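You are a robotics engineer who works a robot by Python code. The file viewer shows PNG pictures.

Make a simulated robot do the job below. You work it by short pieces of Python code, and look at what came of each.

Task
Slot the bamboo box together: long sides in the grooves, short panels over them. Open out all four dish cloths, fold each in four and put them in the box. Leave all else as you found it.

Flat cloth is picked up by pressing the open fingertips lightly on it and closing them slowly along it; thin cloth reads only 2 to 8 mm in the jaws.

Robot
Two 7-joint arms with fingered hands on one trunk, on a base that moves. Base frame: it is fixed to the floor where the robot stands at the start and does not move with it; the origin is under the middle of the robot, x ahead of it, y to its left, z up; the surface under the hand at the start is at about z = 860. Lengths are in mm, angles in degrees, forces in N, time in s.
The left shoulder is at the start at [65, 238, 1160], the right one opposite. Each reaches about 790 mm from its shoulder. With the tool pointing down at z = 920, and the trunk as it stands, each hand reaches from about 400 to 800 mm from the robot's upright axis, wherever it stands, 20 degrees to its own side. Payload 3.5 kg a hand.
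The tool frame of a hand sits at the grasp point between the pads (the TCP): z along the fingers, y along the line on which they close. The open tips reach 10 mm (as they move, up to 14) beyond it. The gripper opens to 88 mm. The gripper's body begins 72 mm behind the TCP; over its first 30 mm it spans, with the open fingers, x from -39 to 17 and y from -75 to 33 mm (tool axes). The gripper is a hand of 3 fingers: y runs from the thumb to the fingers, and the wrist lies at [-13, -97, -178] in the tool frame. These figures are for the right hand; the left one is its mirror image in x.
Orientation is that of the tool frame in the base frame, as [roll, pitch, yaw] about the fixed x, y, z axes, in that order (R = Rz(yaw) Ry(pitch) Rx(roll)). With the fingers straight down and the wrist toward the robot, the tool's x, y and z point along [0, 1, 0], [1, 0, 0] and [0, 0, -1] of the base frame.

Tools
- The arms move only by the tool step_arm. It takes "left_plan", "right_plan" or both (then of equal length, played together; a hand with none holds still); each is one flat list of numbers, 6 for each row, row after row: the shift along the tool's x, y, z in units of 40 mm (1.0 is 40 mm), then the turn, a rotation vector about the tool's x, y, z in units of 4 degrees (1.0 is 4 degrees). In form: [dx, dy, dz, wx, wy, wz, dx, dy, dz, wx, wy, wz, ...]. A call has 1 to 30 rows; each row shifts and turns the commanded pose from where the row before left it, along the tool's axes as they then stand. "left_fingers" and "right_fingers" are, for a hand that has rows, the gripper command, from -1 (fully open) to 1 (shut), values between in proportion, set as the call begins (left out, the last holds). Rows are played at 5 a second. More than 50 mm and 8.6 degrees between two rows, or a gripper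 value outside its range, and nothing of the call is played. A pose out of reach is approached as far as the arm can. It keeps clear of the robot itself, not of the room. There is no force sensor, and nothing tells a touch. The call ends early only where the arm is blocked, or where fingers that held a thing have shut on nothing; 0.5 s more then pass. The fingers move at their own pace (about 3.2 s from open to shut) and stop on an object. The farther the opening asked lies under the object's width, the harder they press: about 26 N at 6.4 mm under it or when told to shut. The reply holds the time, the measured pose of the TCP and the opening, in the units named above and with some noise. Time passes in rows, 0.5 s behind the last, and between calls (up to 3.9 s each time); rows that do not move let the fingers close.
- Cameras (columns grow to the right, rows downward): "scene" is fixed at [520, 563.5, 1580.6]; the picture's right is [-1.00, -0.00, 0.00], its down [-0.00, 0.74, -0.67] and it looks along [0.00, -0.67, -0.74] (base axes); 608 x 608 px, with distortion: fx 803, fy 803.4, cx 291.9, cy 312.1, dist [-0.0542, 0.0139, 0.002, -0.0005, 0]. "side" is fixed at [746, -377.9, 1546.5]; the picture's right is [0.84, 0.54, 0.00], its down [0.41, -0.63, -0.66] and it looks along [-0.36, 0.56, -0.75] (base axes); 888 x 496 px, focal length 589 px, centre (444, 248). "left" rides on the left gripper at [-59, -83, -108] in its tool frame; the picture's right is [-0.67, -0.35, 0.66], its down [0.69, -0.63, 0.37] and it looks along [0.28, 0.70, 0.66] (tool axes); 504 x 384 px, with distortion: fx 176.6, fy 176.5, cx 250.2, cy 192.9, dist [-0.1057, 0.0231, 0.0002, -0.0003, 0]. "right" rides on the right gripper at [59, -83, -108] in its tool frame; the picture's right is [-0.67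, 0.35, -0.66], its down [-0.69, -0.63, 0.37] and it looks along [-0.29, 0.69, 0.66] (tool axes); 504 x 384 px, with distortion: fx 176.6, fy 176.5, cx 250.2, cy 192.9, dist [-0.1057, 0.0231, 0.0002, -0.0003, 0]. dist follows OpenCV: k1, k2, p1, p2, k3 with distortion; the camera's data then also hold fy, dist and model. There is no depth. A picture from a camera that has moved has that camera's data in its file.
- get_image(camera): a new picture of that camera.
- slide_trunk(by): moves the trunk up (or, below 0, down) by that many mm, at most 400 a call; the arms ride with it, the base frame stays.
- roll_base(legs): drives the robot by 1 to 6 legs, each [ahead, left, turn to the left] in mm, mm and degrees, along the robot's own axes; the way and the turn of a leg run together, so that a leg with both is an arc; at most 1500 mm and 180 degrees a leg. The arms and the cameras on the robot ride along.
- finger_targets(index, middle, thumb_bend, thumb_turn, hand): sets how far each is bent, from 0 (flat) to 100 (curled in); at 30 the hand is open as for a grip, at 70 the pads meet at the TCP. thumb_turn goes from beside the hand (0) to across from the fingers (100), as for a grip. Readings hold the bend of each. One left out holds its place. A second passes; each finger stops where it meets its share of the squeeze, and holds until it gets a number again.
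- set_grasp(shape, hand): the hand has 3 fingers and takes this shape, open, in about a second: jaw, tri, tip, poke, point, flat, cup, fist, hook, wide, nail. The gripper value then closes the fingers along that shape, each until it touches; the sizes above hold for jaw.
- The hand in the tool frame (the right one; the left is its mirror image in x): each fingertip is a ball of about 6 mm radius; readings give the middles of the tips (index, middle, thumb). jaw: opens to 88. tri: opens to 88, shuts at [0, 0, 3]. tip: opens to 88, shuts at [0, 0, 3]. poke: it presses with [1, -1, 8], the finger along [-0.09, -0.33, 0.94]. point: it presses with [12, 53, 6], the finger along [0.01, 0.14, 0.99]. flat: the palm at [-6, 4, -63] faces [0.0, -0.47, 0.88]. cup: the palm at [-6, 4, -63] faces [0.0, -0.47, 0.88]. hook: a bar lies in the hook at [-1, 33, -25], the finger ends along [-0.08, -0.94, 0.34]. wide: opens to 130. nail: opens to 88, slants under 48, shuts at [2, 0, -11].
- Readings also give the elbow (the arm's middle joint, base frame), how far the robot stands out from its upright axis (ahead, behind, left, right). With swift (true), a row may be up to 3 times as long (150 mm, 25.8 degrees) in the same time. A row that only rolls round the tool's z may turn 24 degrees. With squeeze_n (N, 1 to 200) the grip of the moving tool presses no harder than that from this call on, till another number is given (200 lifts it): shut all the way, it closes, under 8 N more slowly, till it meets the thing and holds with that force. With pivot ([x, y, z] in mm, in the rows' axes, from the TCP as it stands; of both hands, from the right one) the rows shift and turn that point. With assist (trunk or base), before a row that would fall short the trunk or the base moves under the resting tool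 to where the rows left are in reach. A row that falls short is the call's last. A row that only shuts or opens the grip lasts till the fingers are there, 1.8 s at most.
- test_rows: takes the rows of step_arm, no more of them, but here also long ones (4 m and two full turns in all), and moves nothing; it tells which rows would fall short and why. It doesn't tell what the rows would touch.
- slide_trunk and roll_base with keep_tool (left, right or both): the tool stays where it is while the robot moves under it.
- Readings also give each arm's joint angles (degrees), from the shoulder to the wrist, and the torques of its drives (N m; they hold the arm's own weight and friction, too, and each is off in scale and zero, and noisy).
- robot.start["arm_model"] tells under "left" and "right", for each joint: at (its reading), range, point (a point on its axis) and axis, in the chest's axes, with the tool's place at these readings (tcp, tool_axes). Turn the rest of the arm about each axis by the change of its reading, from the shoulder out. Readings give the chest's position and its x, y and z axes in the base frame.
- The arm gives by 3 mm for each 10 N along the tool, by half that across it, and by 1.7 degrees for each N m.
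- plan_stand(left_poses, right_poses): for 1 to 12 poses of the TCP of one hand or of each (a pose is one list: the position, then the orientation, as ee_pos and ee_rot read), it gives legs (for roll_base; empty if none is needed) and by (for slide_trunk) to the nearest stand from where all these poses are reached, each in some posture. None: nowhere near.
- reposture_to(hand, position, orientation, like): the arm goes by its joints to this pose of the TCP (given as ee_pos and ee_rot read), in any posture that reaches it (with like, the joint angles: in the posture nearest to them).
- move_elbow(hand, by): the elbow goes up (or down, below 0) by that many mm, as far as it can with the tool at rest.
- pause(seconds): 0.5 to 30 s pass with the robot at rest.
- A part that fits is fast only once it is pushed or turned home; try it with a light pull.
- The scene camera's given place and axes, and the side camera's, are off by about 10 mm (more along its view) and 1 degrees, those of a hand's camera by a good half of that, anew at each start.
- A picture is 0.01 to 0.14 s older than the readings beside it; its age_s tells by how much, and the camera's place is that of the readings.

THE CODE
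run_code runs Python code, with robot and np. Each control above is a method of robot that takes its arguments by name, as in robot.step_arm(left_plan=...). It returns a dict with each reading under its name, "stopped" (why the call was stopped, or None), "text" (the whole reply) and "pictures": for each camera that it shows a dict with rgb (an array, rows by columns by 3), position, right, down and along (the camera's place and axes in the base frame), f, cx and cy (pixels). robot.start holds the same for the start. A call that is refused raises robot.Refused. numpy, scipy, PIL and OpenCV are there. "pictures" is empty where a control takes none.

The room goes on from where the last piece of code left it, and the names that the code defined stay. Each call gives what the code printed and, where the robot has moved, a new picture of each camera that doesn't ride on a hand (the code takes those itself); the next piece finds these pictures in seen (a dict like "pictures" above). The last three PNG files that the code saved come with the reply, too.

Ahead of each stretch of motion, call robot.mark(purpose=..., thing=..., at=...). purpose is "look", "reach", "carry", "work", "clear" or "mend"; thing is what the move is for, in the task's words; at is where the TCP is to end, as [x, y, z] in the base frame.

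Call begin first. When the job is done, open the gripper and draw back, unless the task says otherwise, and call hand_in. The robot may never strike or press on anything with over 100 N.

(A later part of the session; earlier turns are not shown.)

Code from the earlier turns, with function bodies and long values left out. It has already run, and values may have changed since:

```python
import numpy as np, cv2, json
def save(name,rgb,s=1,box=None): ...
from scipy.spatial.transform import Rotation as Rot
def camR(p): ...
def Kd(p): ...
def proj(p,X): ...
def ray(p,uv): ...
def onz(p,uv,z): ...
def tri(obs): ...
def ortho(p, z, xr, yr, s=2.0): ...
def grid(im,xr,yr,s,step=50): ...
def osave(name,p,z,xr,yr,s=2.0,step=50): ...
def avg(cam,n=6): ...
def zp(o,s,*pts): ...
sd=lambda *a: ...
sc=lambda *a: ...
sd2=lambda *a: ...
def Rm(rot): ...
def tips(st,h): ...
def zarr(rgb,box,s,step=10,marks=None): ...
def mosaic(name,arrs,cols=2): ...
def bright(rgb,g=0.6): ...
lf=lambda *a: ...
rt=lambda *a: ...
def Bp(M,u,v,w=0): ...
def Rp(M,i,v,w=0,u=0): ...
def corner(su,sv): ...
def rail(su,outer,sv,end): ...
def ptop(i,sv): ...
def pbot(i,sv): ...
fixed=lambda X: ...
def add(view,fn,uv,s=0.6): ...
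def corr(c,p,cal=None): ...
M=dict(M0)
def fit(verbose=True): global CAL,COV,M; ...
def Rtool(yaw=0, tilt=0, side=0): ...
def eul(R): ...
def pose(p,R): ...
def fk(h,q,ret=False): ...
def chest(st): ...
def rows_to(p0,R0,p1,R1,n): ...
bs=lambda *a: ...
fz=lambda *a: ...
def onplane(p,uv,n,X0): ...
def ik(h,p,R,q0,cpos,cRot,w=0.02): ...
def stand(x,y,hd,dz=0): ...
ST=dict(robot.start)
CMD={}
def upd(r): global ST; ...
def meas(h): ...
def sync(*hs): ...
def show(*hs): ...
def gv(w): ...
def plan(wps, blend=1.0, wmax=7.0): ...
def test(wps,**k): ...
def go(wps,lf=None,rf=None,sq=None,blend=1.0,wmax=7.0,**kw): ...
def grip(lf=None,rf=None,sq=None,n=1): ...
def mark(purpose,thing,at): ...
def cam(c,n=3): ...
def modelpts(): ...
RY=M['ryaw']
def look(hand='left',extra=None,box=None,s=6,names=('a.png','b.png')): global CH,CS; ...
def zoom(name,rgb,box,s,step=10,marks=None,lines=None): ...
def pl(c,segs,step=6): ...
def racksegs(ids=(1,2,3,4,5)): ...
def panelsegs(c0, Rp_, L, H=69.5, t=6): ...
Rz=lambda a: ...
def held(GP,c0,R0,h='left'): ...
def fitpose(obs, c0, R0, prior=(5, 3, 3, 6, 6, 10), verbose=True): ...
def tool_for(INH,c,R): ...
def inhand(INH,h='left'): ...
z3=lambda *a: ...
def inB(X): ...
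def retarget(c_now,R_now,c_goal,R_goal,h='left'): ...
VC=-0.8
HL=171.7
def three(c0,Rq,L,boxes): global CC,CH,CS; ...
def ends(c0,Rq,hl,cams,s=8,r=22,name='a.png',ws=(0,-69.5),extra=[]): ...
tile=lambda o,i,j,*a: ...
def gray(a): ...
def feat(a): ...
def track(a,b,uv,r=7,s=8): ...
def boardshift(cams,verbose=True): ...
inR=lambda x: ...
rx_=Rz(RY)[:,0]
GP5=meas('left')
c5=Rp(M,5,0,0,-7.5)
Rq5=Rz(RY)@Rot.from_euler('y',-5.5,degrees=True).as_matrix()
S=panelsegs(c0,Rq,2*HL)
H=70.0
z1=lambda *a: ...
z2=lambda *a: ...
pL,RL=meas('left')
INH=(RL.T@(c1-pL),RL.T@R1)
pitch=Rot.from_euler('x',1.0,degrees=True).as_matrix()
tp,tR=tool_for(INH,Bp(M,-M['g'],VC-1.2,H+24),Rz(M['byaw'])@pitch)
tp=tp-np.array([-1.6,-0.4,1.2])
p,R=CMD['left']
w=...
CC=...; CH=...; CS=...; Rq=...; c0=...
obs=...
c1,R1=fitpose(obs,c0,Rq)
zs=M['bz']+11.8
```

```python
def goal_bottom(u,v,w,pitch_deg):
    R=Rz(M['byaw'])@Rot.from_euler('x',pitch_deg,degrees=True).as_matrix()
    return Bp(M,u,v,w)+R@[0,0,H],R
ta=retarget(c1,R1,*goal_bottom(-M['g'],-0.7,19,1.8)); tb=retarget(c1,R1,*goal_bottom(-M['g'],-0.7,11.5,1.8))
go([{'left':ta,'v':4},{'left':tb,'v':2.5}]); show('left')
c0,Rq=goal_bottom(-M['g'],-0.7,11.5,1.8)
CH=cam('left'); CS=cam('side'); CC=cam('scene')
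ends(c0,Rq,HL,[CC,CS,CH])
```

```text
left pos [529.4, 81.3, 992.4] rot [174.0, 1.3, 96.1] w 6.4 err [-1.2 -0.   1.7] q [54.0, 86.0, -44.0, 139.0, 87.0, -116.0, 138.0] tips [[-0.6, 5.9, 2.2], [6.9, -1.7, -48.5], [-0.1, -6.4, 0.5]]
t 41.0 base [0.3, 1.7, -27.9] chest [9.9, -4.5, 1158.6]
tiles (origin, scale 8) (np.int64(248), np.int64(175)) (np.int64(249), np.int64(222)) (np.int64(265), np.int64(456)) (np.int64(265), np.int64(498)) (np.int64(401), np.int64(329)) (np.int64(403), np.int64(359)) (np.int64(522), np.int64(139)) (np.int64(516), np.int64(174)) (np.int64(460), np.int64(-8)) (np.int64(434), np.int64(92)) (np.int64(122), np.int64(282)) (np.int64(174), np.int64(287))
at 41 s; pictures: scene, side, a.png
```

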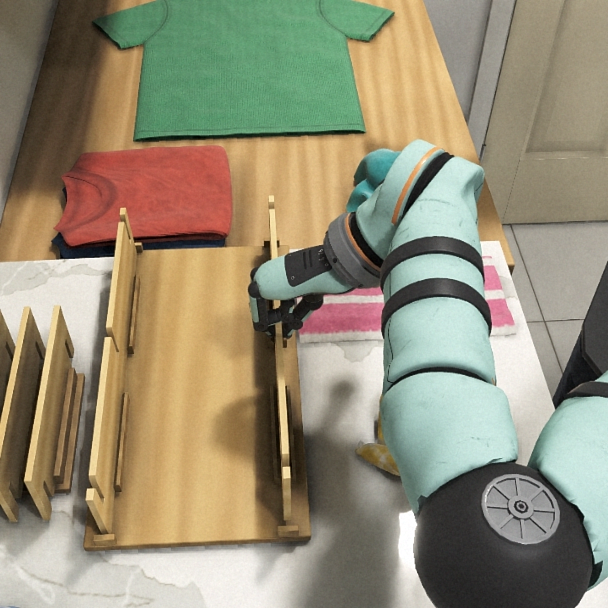

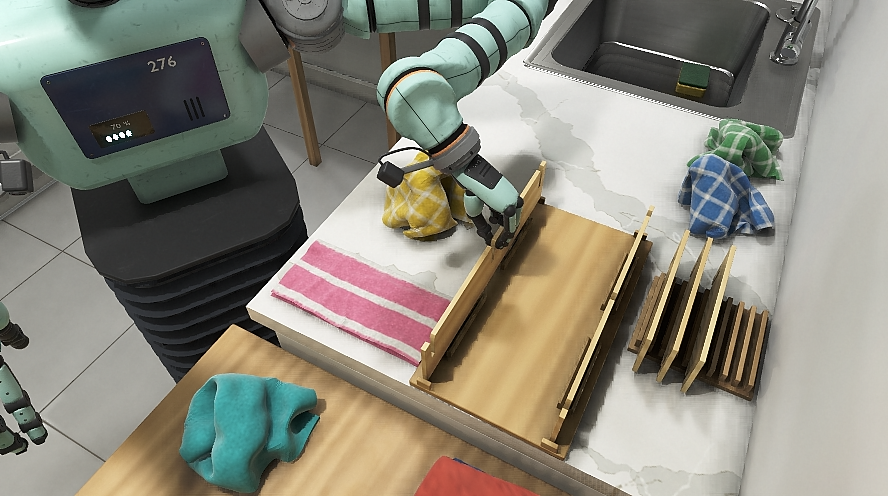

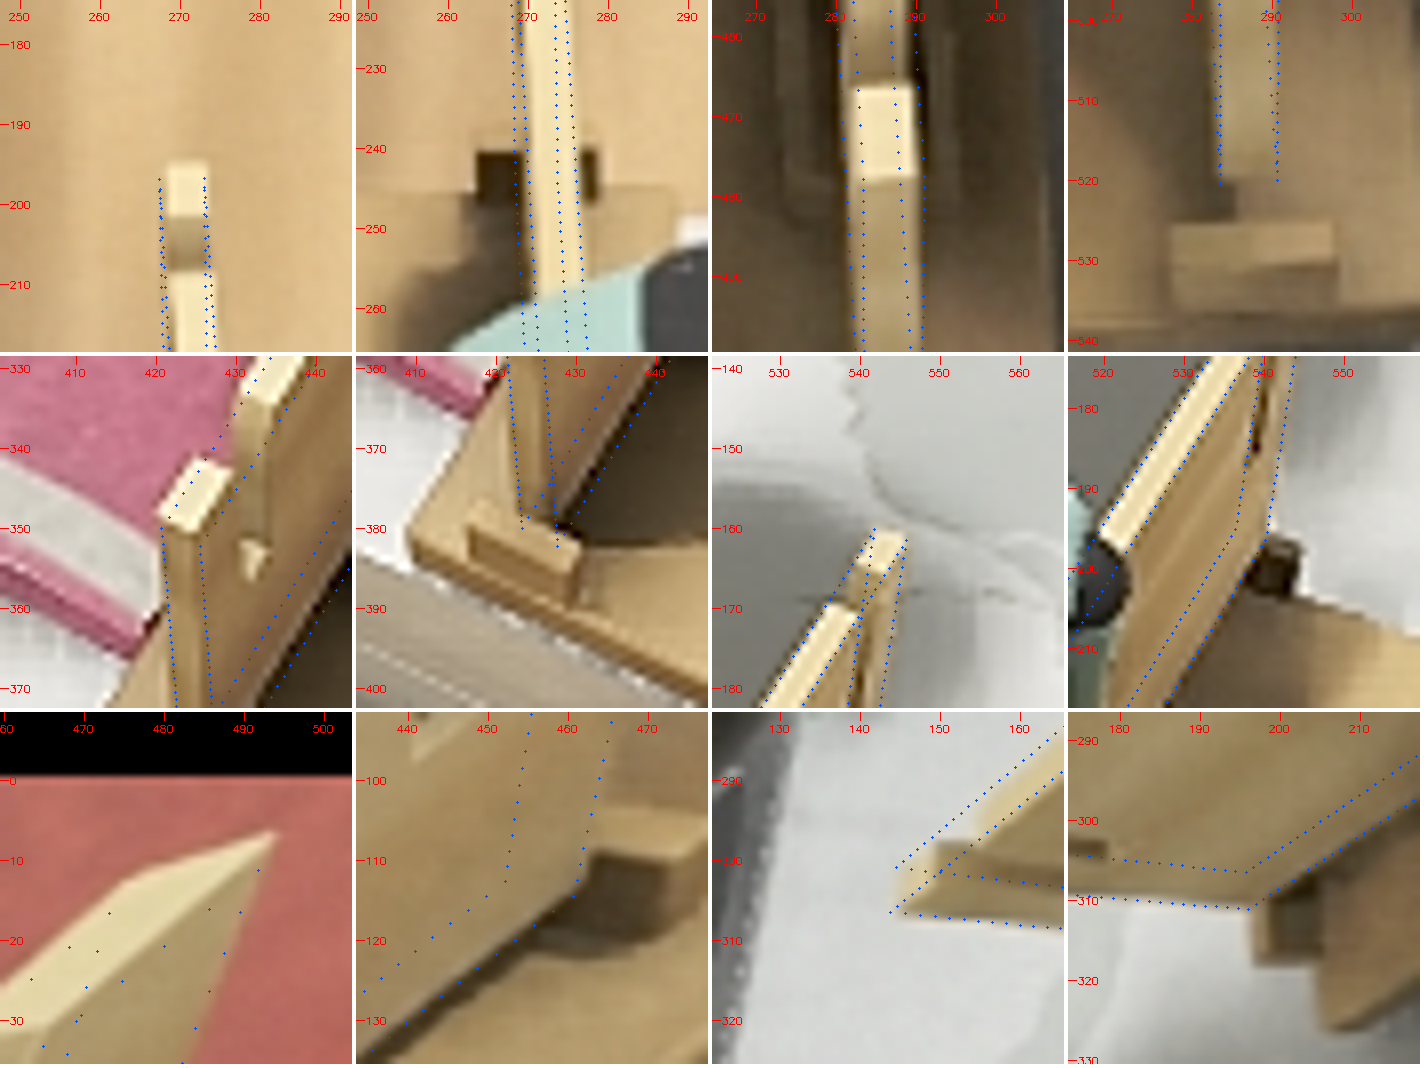

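```python
mark('work','long side',Bp(M,-M['g'],13,58))
cc,RR_=goal_bottom(-M['g'],-0.7,12,1.6)
ta=retarget(cc,RR_,*goal_bottom(-M['g'],-1.0,7,0.2))
go([{'left':ta,'v':2.5},{'left':(ta[0]+[0,0,-15],ta[1]),'v':3}]); show('left'); print(ST['left_joint torques'])
CH=cam('left'); CS=cam('side'); CC=cam('scene'); boardshift([('scene',CC),('side',CS)])
c0,Rq=goal_bottom(-M['g'],-0.7,0,0)
ends(c0,Rq,HL,[CC,CS,CH])
```

```text
left pos [529.2, 82.3, 978.8] rot [173.7, 2.5, 96.1] w 6.6 err [-1.3 -0.2  8.3] q [51.0, 86.0, -45.0, 139.0, 82.0, -112.0, 138.0] tips [[-0.6, 5.9, 2.2], [6.9, -1.7, -48.5], [-0.1, -5.1, 1.1]]
t 43.0 base [0.4, 1.7, -27.9] chest [7.5, -4.3, 1158.7]
[1.94, 3.93, -0.33, 0.32, 1.5, 1.28, 0.03]
board shift [-3.18 -2.81] -0.22 n 2 rms 0.14
tiles (origin, scale 8) (np.int64(247), np.int64(180)) (np.int64(248), np.int64(226)) (np.int64(266), np.int64(468)) (np.int64(266), np.int64(507)) (np.int64(403), np.int64(331)) (np.int64(404), np.int64(362)) (np.int64(520), np.int64(147)) (np.int64(514), np.int64(182)) (np.int64(460), np.int64(-15)) (np.int64(435), np.int64(88)) (np.int64(122), np.int64(282)) (np.int64(174), np.int64(287))
at 43 s; pictures: scene, side, a.png
```

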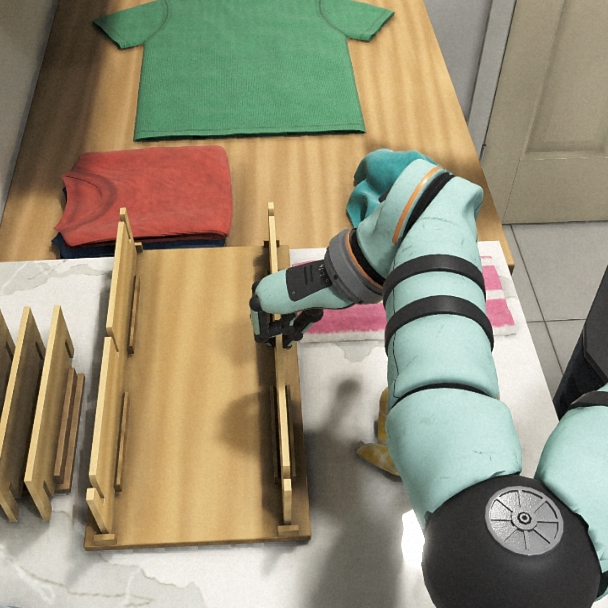

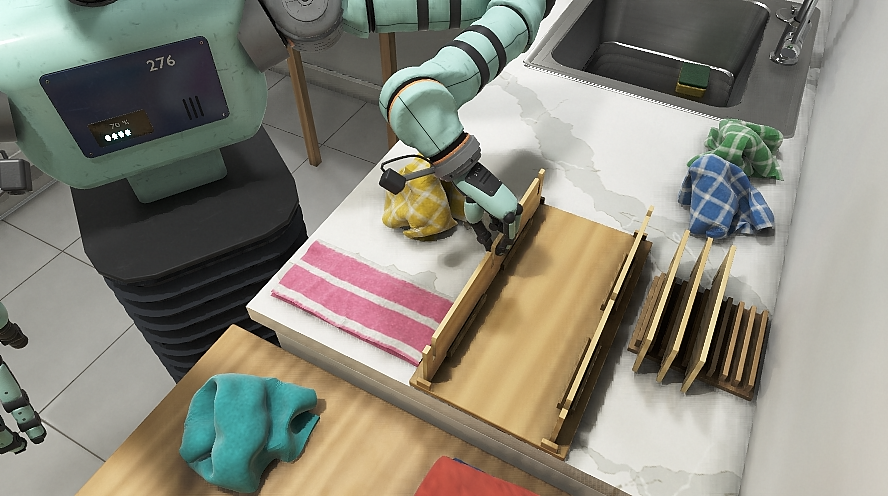

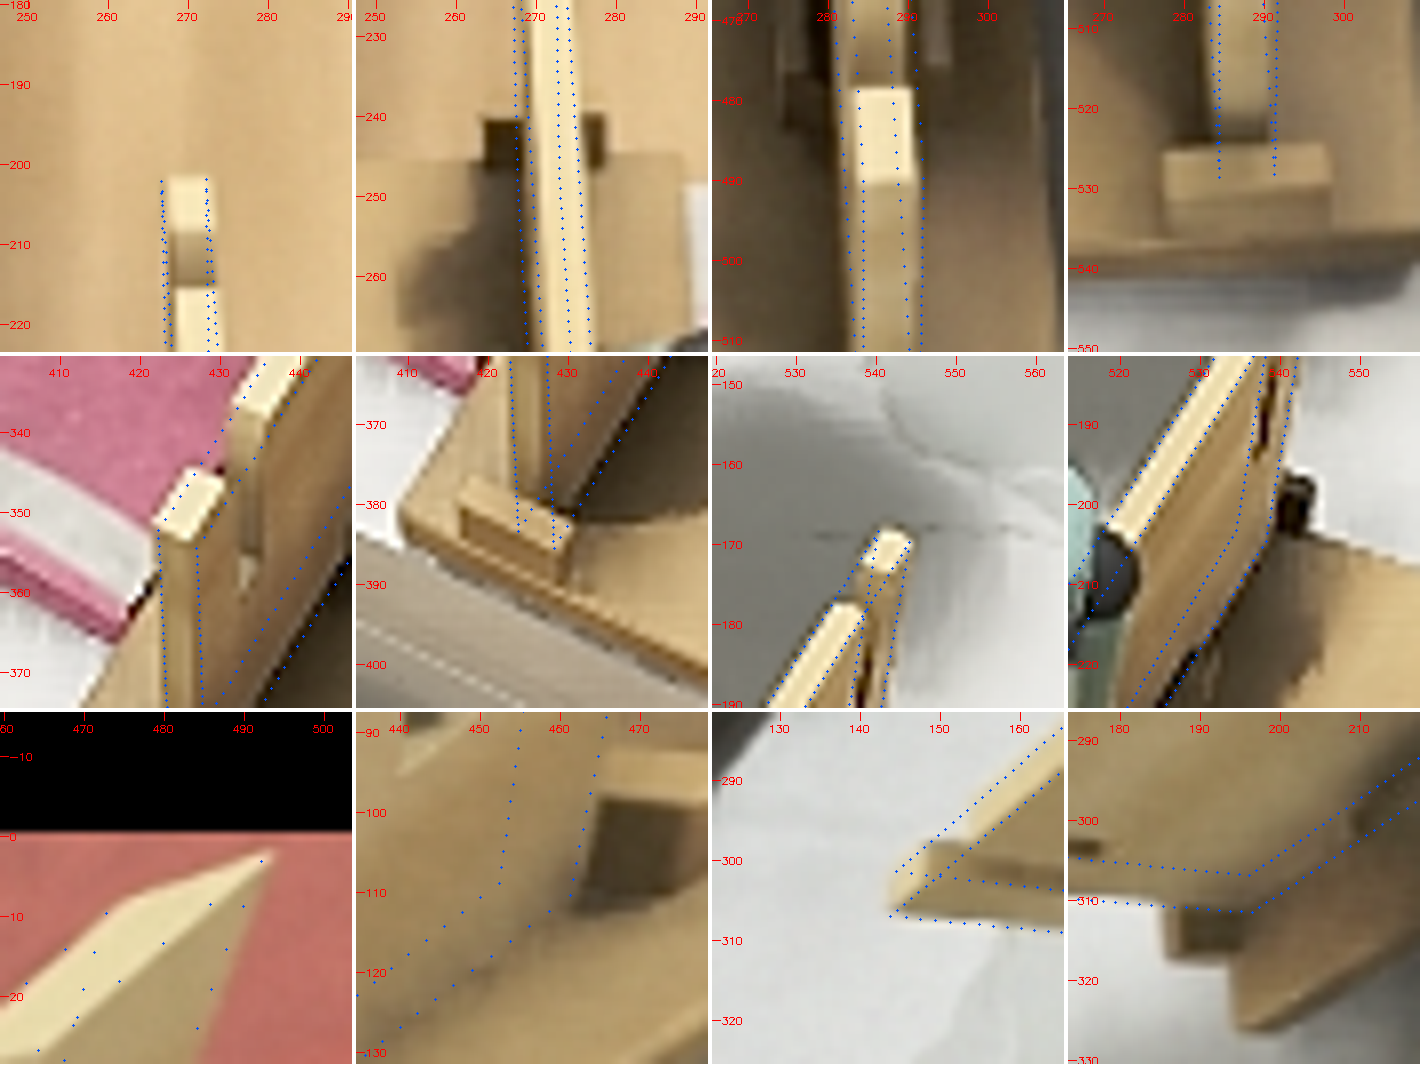

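```python
Pb=dict(scene=CC,side=CS,left=CH)
p,R=CMD['left']
go([{'left':(p+[0,0,13],R),'v':4}]); show('left'); print(ST['left_joint torques'])
CH=cam('left'); CS=cam('side'); CC=cam('scene')
for nm,c in(('scene',CC),('side',CS)):
    for k,X in dict(NR=corner(-1,-1)(M),NL=corner(-1,1)(M),FR=corner(1,-1)(M),FL=corner(1,1)(M),topR=Bp(M,-M['g'],-171,70),topL=Bp(M,-M['g'],171,70),farR=Bp(M,M['g'],-171,70),farL=Bp(M,M['g'],171,70)).items():
        d,mx=track(Pb[nm]['rgb'],c['rgb'],proj(c,X),r=5); print(nm,k,d.round(1),round(mx,2),'per mm up',(proj(c,X+[0,0,1])-proj(c,X)).round(2))
ends(*goal_bottom(M['g'],-0.7,0,0),HL,[CC,CS])
```

```text
left pos [529.6, 82.5, 982.9] rot [174.3, 2.3, 96.2] w 6.6 err [-0.9 -0.  -0.6] q [52.0, 86.0, -44.0, 139.0, 84.0, -113.0, 138.0] tips [[-0.6, 5.9, 2.2], [6.9, -1.7, -48.5], [-1.2, -5.8, 1.0]]
t 44.3 base [0.4, 1.6, -27.9] chest [10.6, -4.6, 1158.5]
[9.09, 8.77, 5.5, 0.16, -0.78, -0.38, 0.2]
scene NR [ 0.  -0.6] 0.87 per mm up [ 0.   -0.62]
scene NL [ 0.4 -1.2] 0.98 per mm up [ 0.03 -0.51]
scene FR [-0.6 -0.2] 0.99 per mm up [-0.14 -0.62]
scene FL [ 0.6 -0.2] 0.98 per mm up [-0.23 -0.5 ]
scene topR [-0.6 -1.2] 0.99 per mm up [-0.01 -0.7 ]
scene topL [ 0.4 -2.2] 0.99 per mm up [ 0.01 -0.6 ]
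scene farR [-0.8 -0.4] 0.99 per mm up [-0.14 -0.7 ]
scene farL [-0.2 -0.4] 0.99 per mm up [-0.23 -0.6 ]
side NR [0. 0.] 1.0 per mm up [-0.04 -0.41]
side NL [ 1.  -2.6] 1.0 per mm up [ 0.07 -0.47]
side FR [0.2 0.2] 0.99 per mm up [ 0.15 -0.36]
side FL [-0.2  0. ] 0.99 per mm up [ 0.19 -0.47]
side topR [0.2 0. ] 0.99 per mm up [-0.02 -0.48]
side topL [ 0.  -1.2] 0.99 per mm up [ 0.09 -0.53]
side farR [0.6 0.6] 0.99 per mm up [ 0.15 -0.44]
side farL [0. 0.] 0.98 per mm up [ 0.2  -0.53]
tiles (origin, scale 8) (np.int64(102), np.int64(186)) (np.int64(112), np.int64(231)) (np.int64(71), np.int64(478)) (np.int64(85), np.int64(516)) (np.int64(537), np.int64(395)) (np.int64(528), np.int64(423)) (np.int64(628), np.int64(183)) (np.int64(615), np.int64(218))
at 44 s; pictures: scene, side, a.png
```

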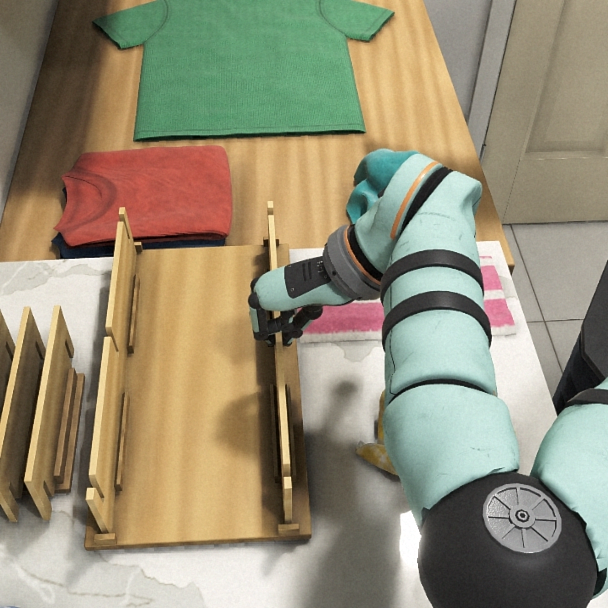

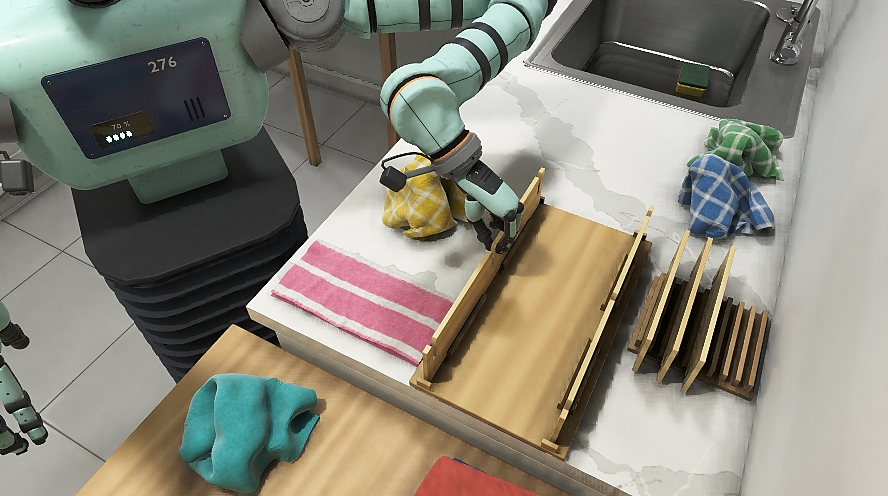

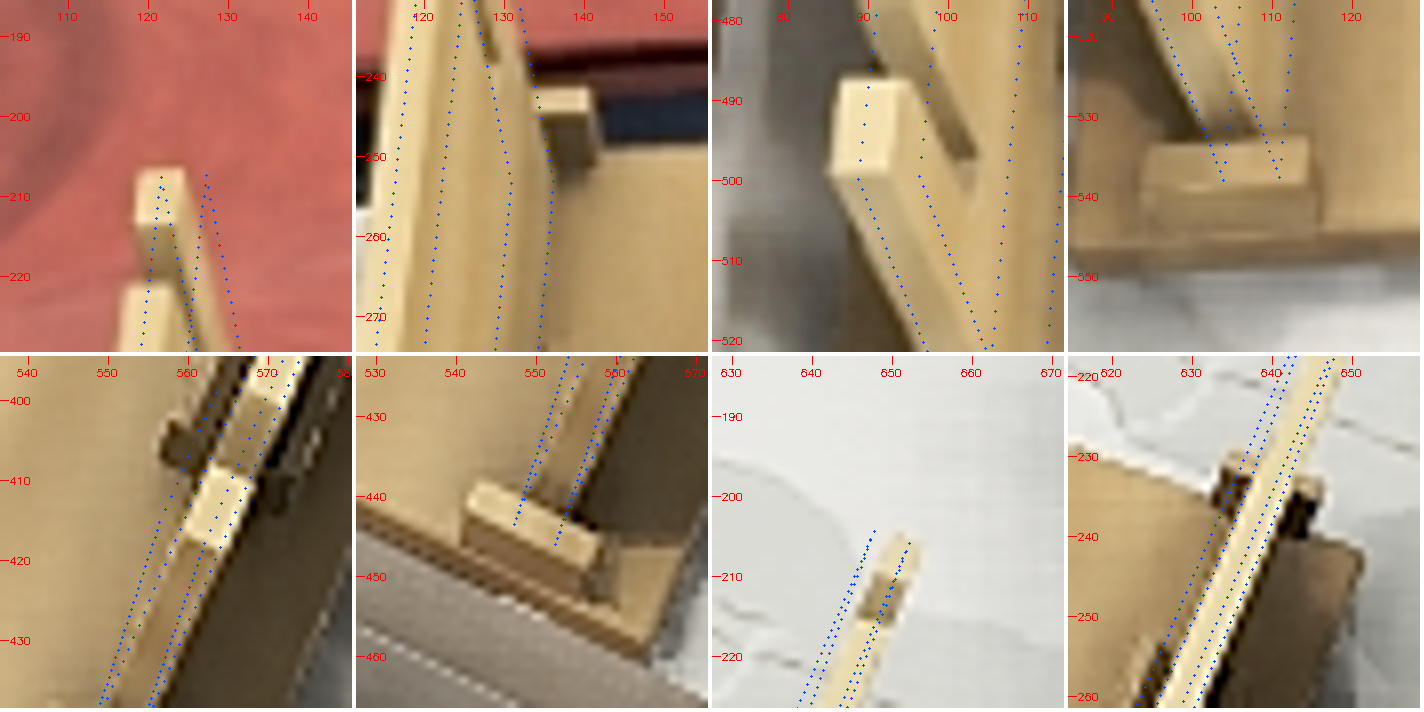

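```python
p,R=CMD['left']
mark('clear','long side',p+[0,0,50])
go([{'left':(p+[0,0,-5],R),'v':3}])
go([{'left':(p+[0,0,-5],R),'hold':1},{'left':(p+[0,0,15],R),'v':12},{'left':(p+[40,15,62],Rtool(RY)),'v':30}],lf=gv(30))
mark('reach','short panel',Rp(M,3,0,-10))
upd(robot.set_grasp(shape='jaw',hand='left'))
g3=Rp(M,3,0,-10,-1.0)-np.array([-1.2,-0.3,1.2]); R3=Rtool(RY,0)
w=[{'left':(g3+[-30,0,65],R3),'v':26},{'left':(g3+[0,0,28],R3),'v':15}]
if test(w): go(w,lf=gv(17))
show('left')
CH=cam('left'); CS=cam('side'); CC=cam('scene'); T=tips(ST,'left'); boardshift([('scene',CC),('side',CS)])
print([(Rz(RY).T@(t-Rp(M,3,0))).round(1) for t in T])
zoom('a.png',bright(CH['rgb'],.8),(130,100,504,380),4,marks=proj(CH,T),lines=pl(CH,racksegs([1,2,3]),3))
zoom('b.png',bright(CS['rgb'],.7),(620,210,800,410),6,marks=proj(CS,T),lines=pl(CS,racksegs([1,2,3]),5))
```

```text
12 rows: every row is in reach
left pos [795.3, 148.4, 1005.6] rot [180.0, 0.0, 94.8] w 17.0 err [-0.7 -0.1  0.7] q [64.0, 67.0, -37.0, 65.0, 78.0, -87.0, 67.0] tips [[-5.5, 13.5, 3.6], [9.5, 14.2, 2.7], [0.0, -15.3, 1.3]]
t 52.0 base [0.3, 1.7, -27.9] chest [10.6, -4.7, 1158.6]
Traceback (most recent call last):
  File "code40", line 12, in <module>
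    CH=cam('left'); CS=cam('side'); CC=cam('scene'); T=tips(ST,'left'); boardshift([('scene',CC),('side',CS)])
                                                                        ~~~~~~~~~~^^^^^^^^^^^^^^^^^^^^^^^^^^^^
  File "code25", line 20, in boardshift
    A=np.array(A);b=np.array(b); s=least_squares(lambda x:A@x-b,np.zeros(3),loss='soft_l1',f_scale=0.3)
                                   ~~~~~~~~~~~~~^^^^^^^^^^^^^^^^^^^^^^^^^^^^^^^^^^^^^^^^^^^^^^^^^^^^^^^
  File "code25", line 20, in <lambda>
    A=np.array(A);b=np.array(b); s=least_squares(lambda x:A@x-b,np.zeros(3),loss='soft_l1',f_scale=0.3)
                                                          ~^~
ValueError: matmul: Input operand 1 has a mismatch in its core dimension 0, with gufunc signature (n?,k),(k,m?)->(n?,m?) (size 3 is different from 0)
at 52 s; pictures: scene, side
```

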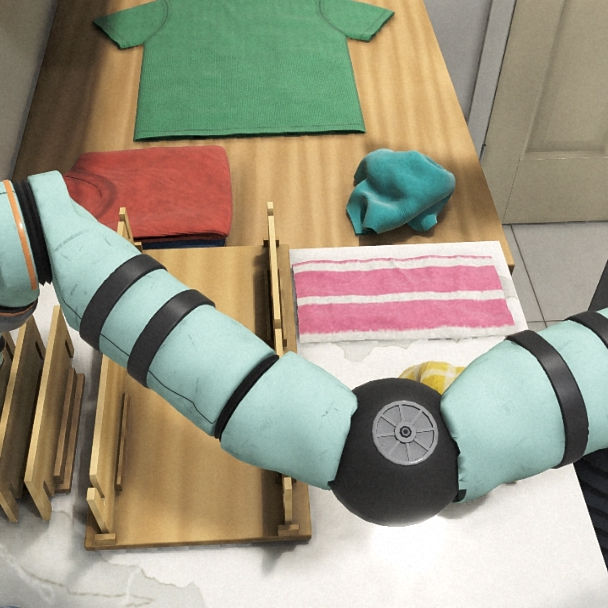

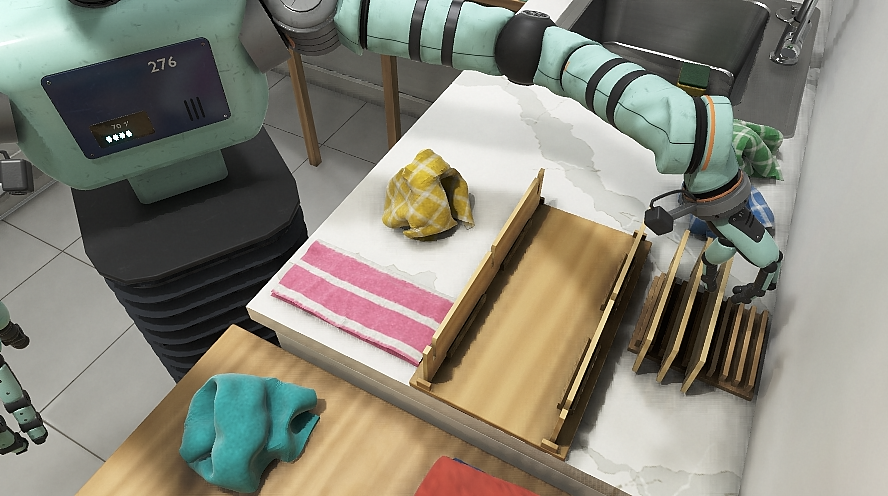

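```python
print([(Rz(RY).T@(t-Rp(M,3,0))).round(1) for t in T])
zoom('a.png',bright(CH['rgb'],.8),(130,100,504,380),4,marks=proj(CH,T),lines=pl(CH,racksegs([1,2,3]),3))
zoom('b.png',bright(CS['rgb'],.7),(620,210,800,410),6,marks=proj(CS,T),lines=pl(CS,racksegs([1,2,3]),5))
def slottiles(name,cams,vs=(-155,0,155),r=15,s=8,segs=None):
    arrs=[]
    for c in cams:
      for su in(-1,1):
        for v in vs:
            m=proj(c,Bp(M,su*M['g'],v+VC,68)).round().astype(int); b=(m[0]-r,m[1]-r,m[0]+r,m[1]+r); print((int(b[0]),int(b[1])),end=' ')
            mk=[Bp(M,su*M['g'],v+VC+d,70) for d in(-7,7)]
            arrs.append(zoom(None,bright(c['rgb'],.8),b,s,marks=proj(c,mk),lines=pl(c,segs,2) if segs else None))
    print(); mosaic(name,arrs,2*len(vs))
slottiles('c.png',[CC,CS])
```

```text
[array([13. , -5.4, 13.9]), array([13.7,  9.6, 14.8]), array([-15.8,   0.2,  16.2])]
(255, 199) (262, 311) (272, 458) (109, 205) (96, 318) (80, 467) (417, 328) (476, 235) (523, 162) (550, 389) (596, 282) (631, 199)
at 52 s; pictures: a.png, b.png, c.png
```

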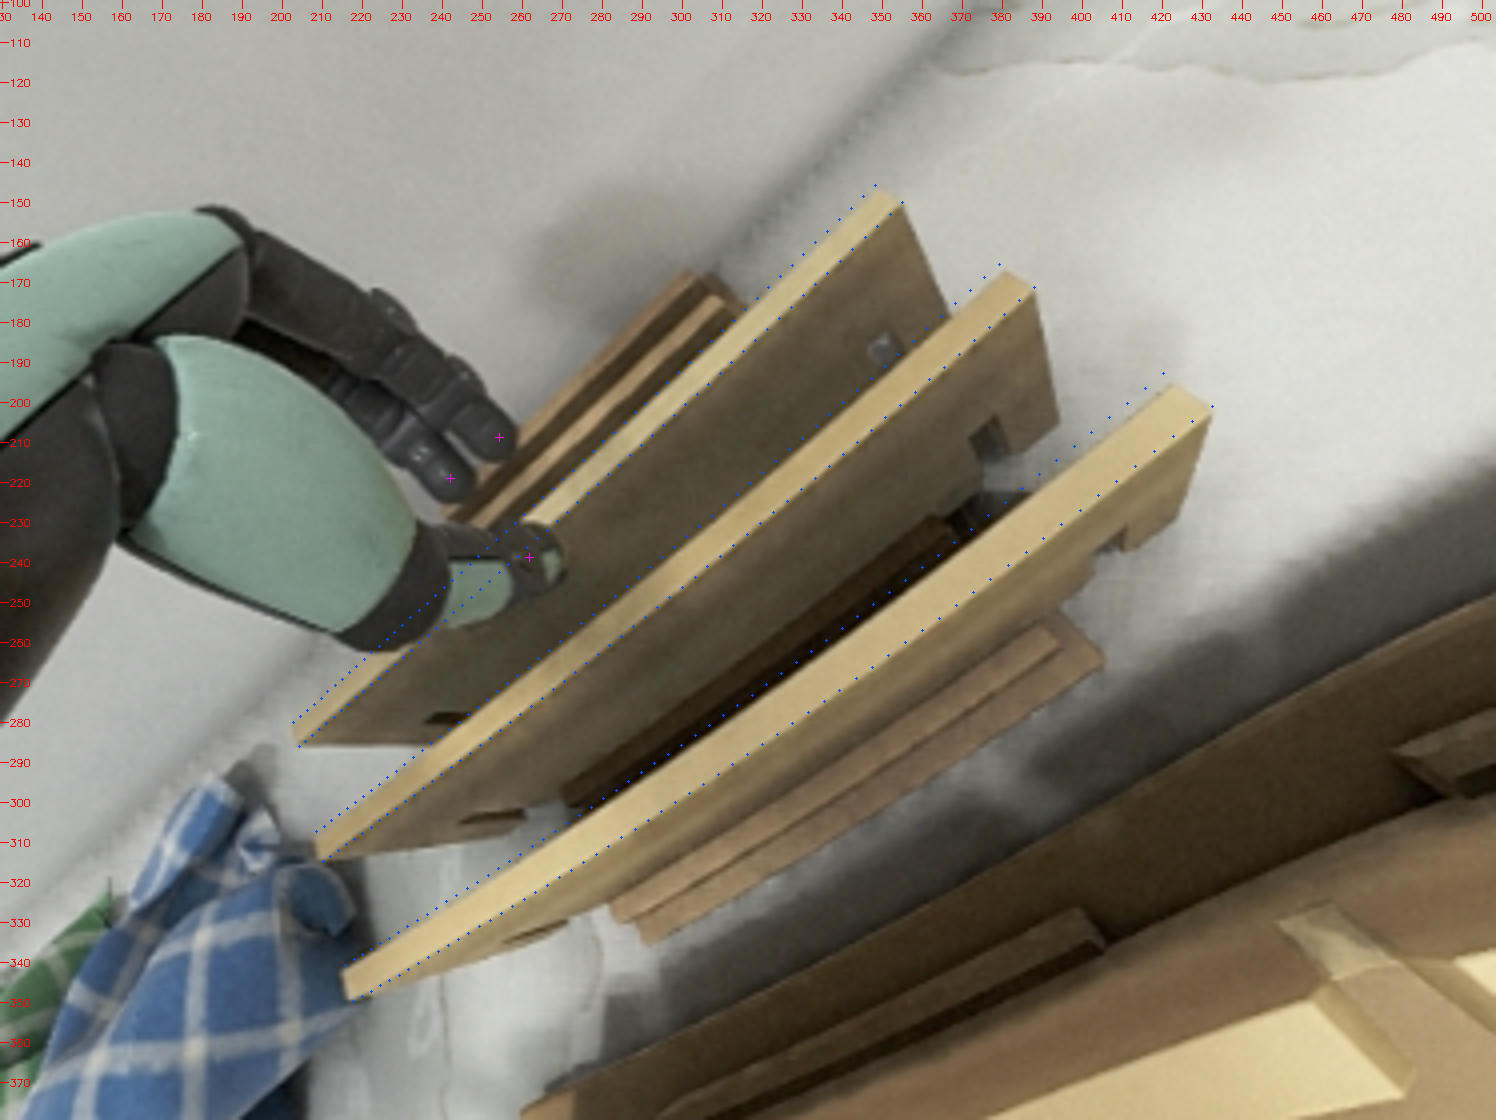

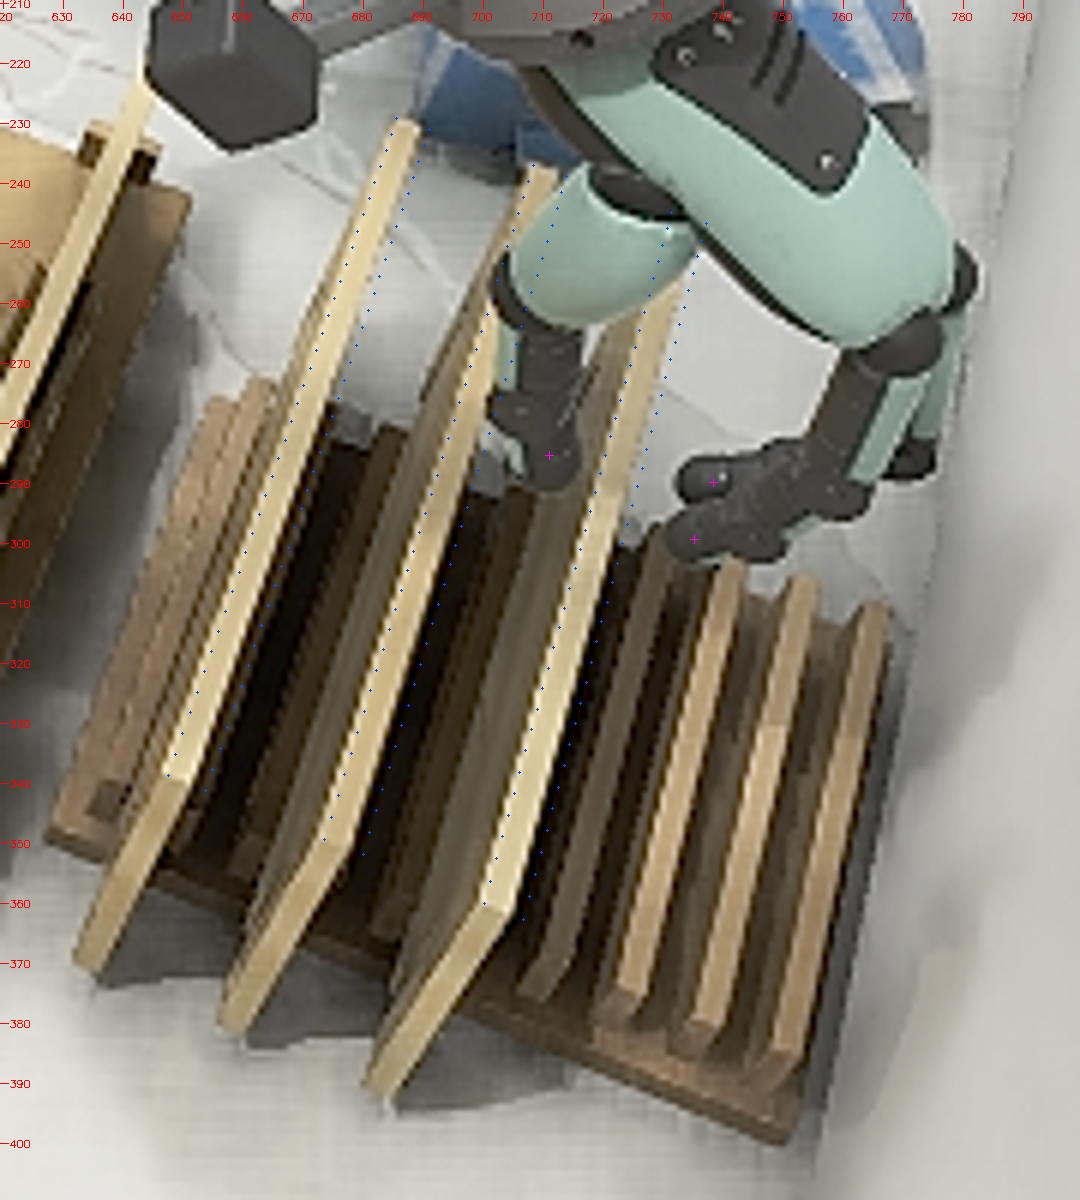

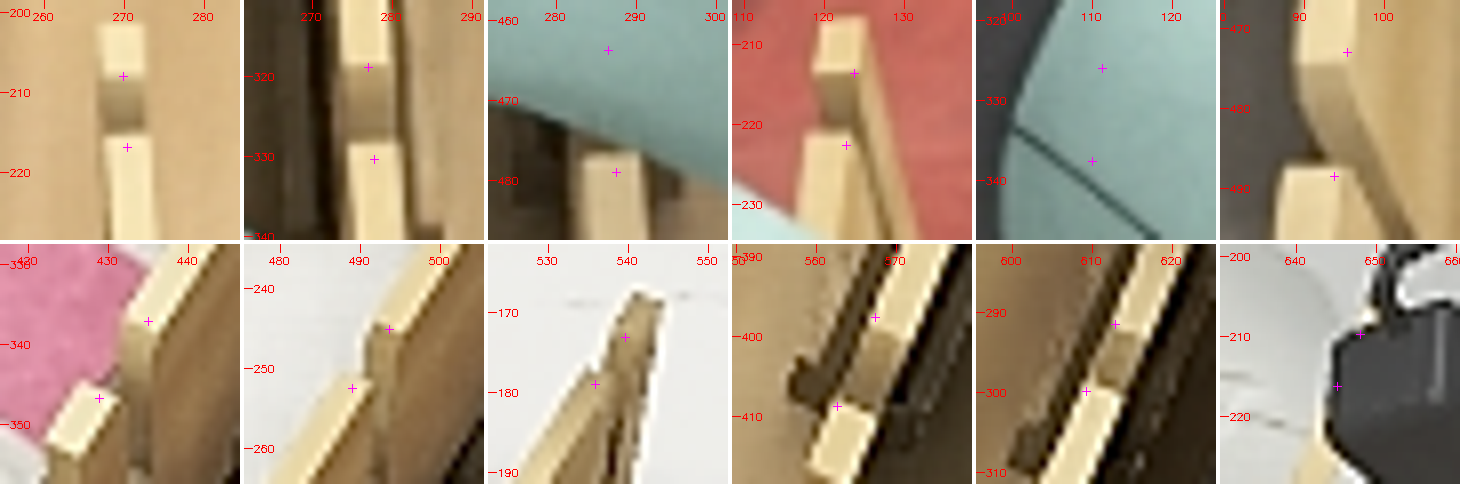

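```python
t2=lambda o,i,j,*a: zp(np.array(o)-np.array([244*j,244*i])/8,8,*a)
for nm,a,b in [('NR ear',t2((255,199),0,0,(123,77)),t2((417,328),1,0,(102,386))),('NR in',t2((255,199),0,0,(123,134)),t2((417,328),1,0,(138,327))),
  ('NM r',t2((262,311),0,1,(367,65)),t2((476,235),1,1,(354,379))),('NM l',t2((262,311),0,1,(375,142)),t2((476,235),1,1,(385,326))),
  ('FR ear',t2((109,205),0,3,(838,72)),t2((550,389),1,3,(858,404))),('FR in',t2((109,205),0,3,(828,131)),t2((550,389),1,3,(882,334)))]:
    X,e=tri([(CC,a),(CS,b)]); print(nm,inB(X).round(1),e)
print('FM',inB(onz(CS,t2((596,282),1,4,(1104,389)),M['bz']+70)).round(1),inB(onz(CS,t2((596,282),1,4,(1126,333)),M['bz']+70)).round(1))
print('FL',inB(onz(CC,t2((80,467),0,5,(1318,64)),M['bz']+70)).round(1),inB(onz(CC,t2((80,467),0,5,(1309,166)),M['bz']+70)).round(1))
print('NL ear',inB(onz(CC,t2((272,458),0,2,(612,152)),M['bz']+70)).round(1))
go([{'left':(g3,R3),'v':10}],lf=gv(13)); grip(lf=1); show('left')
GP3=meas('left'); c3=Rp(M,3,0,0,-1.0)
mark('carry','short panel',Bp(M,0,-156,60))
go([{'left':(g3+[0,0,25],R3),'v':10},{'left':(g3+[0,0,88],R3),'v':25}]); show('left')
c0,Rq=held(GP3,c3,Rz(RY)); HS=M['Ls']/2
CH=cam('left'); CS=cam('side'); S=panelsegs(c0,Rq,2*HS,70)
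zoom('a.png',bright(CH['rgb'],.8),(170,100,420,310),6,lines=pl(CH,S,4))
zoom('b.png',bright(CS['rgb'],.8),(670,170,820,380),6,lines=pl(CS,S,6))
```

```text
NR ear [ -77.8 -161.6   71.1] [array([ 0.2, -0.1]), array([0.2, 0.1])]
NR in [ -77.7 -150.8   70.9] [array([ 0.5, -0.2]), array([0.5, 0.2])]
NM r [-77.6  -7.   71.4] [array([ 0.2, -0.1]), array([0.1, 0.1])]
NM l [-77.9   5.1  71.8] [array([ 0.2, -0.1]), array([0.1, 0. ])]
FR ear [  79.7 -161.9   71.1] [array([-0.2,  0. ]), array([-0.2, -0. ])]
FR in [  79.7 -151.    70.7] [array([ 0.4, -0. ]), array([0.4, 0.1])]
FM [79.8 -6.1 70. ] [79.5  5.3 70. ]
FL [ 80.5 148.3  70. ] [ 80.3 159.8  70. ]
NL ear [-77.4 158.9  70. ]
left pos [795.8, 148.9, 976.8] rot [-180.0, 0.0, 94.8] w 0.0 err [-0.2  0.4 -0.1] q [61.0, 66.0, -38.0, 65.0, 76.0, -83.0, 66.0] tips [[-5.9, 4.7, 3.1], [11.8, 4.3, 3.3], [1.3, -7.1, 2.1]]
t 55.0 base [0.4, 1.7, -27.9] chest [11.0, -4.8, 1158.5]
left pos [795.1, 148.9, 1066.1] rot [-180.0, 0.0, 94.8] w 0.0 err [-0.9  0.4  1.2] q [70.0, 68.0, -36.0, 63.0, 82.0, -95.0, 66.0] tips [[-5.9, 4.7, 3.1], [11.8, 4.3, 3.3], [-0.1, -6.9, 1.1]]
t 56.8 base [0.3, 1.7, -27.9] chest [10.7, -4.8, 1158.5]
at 57 s; pictures: scene, side, a.png, b.png
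```

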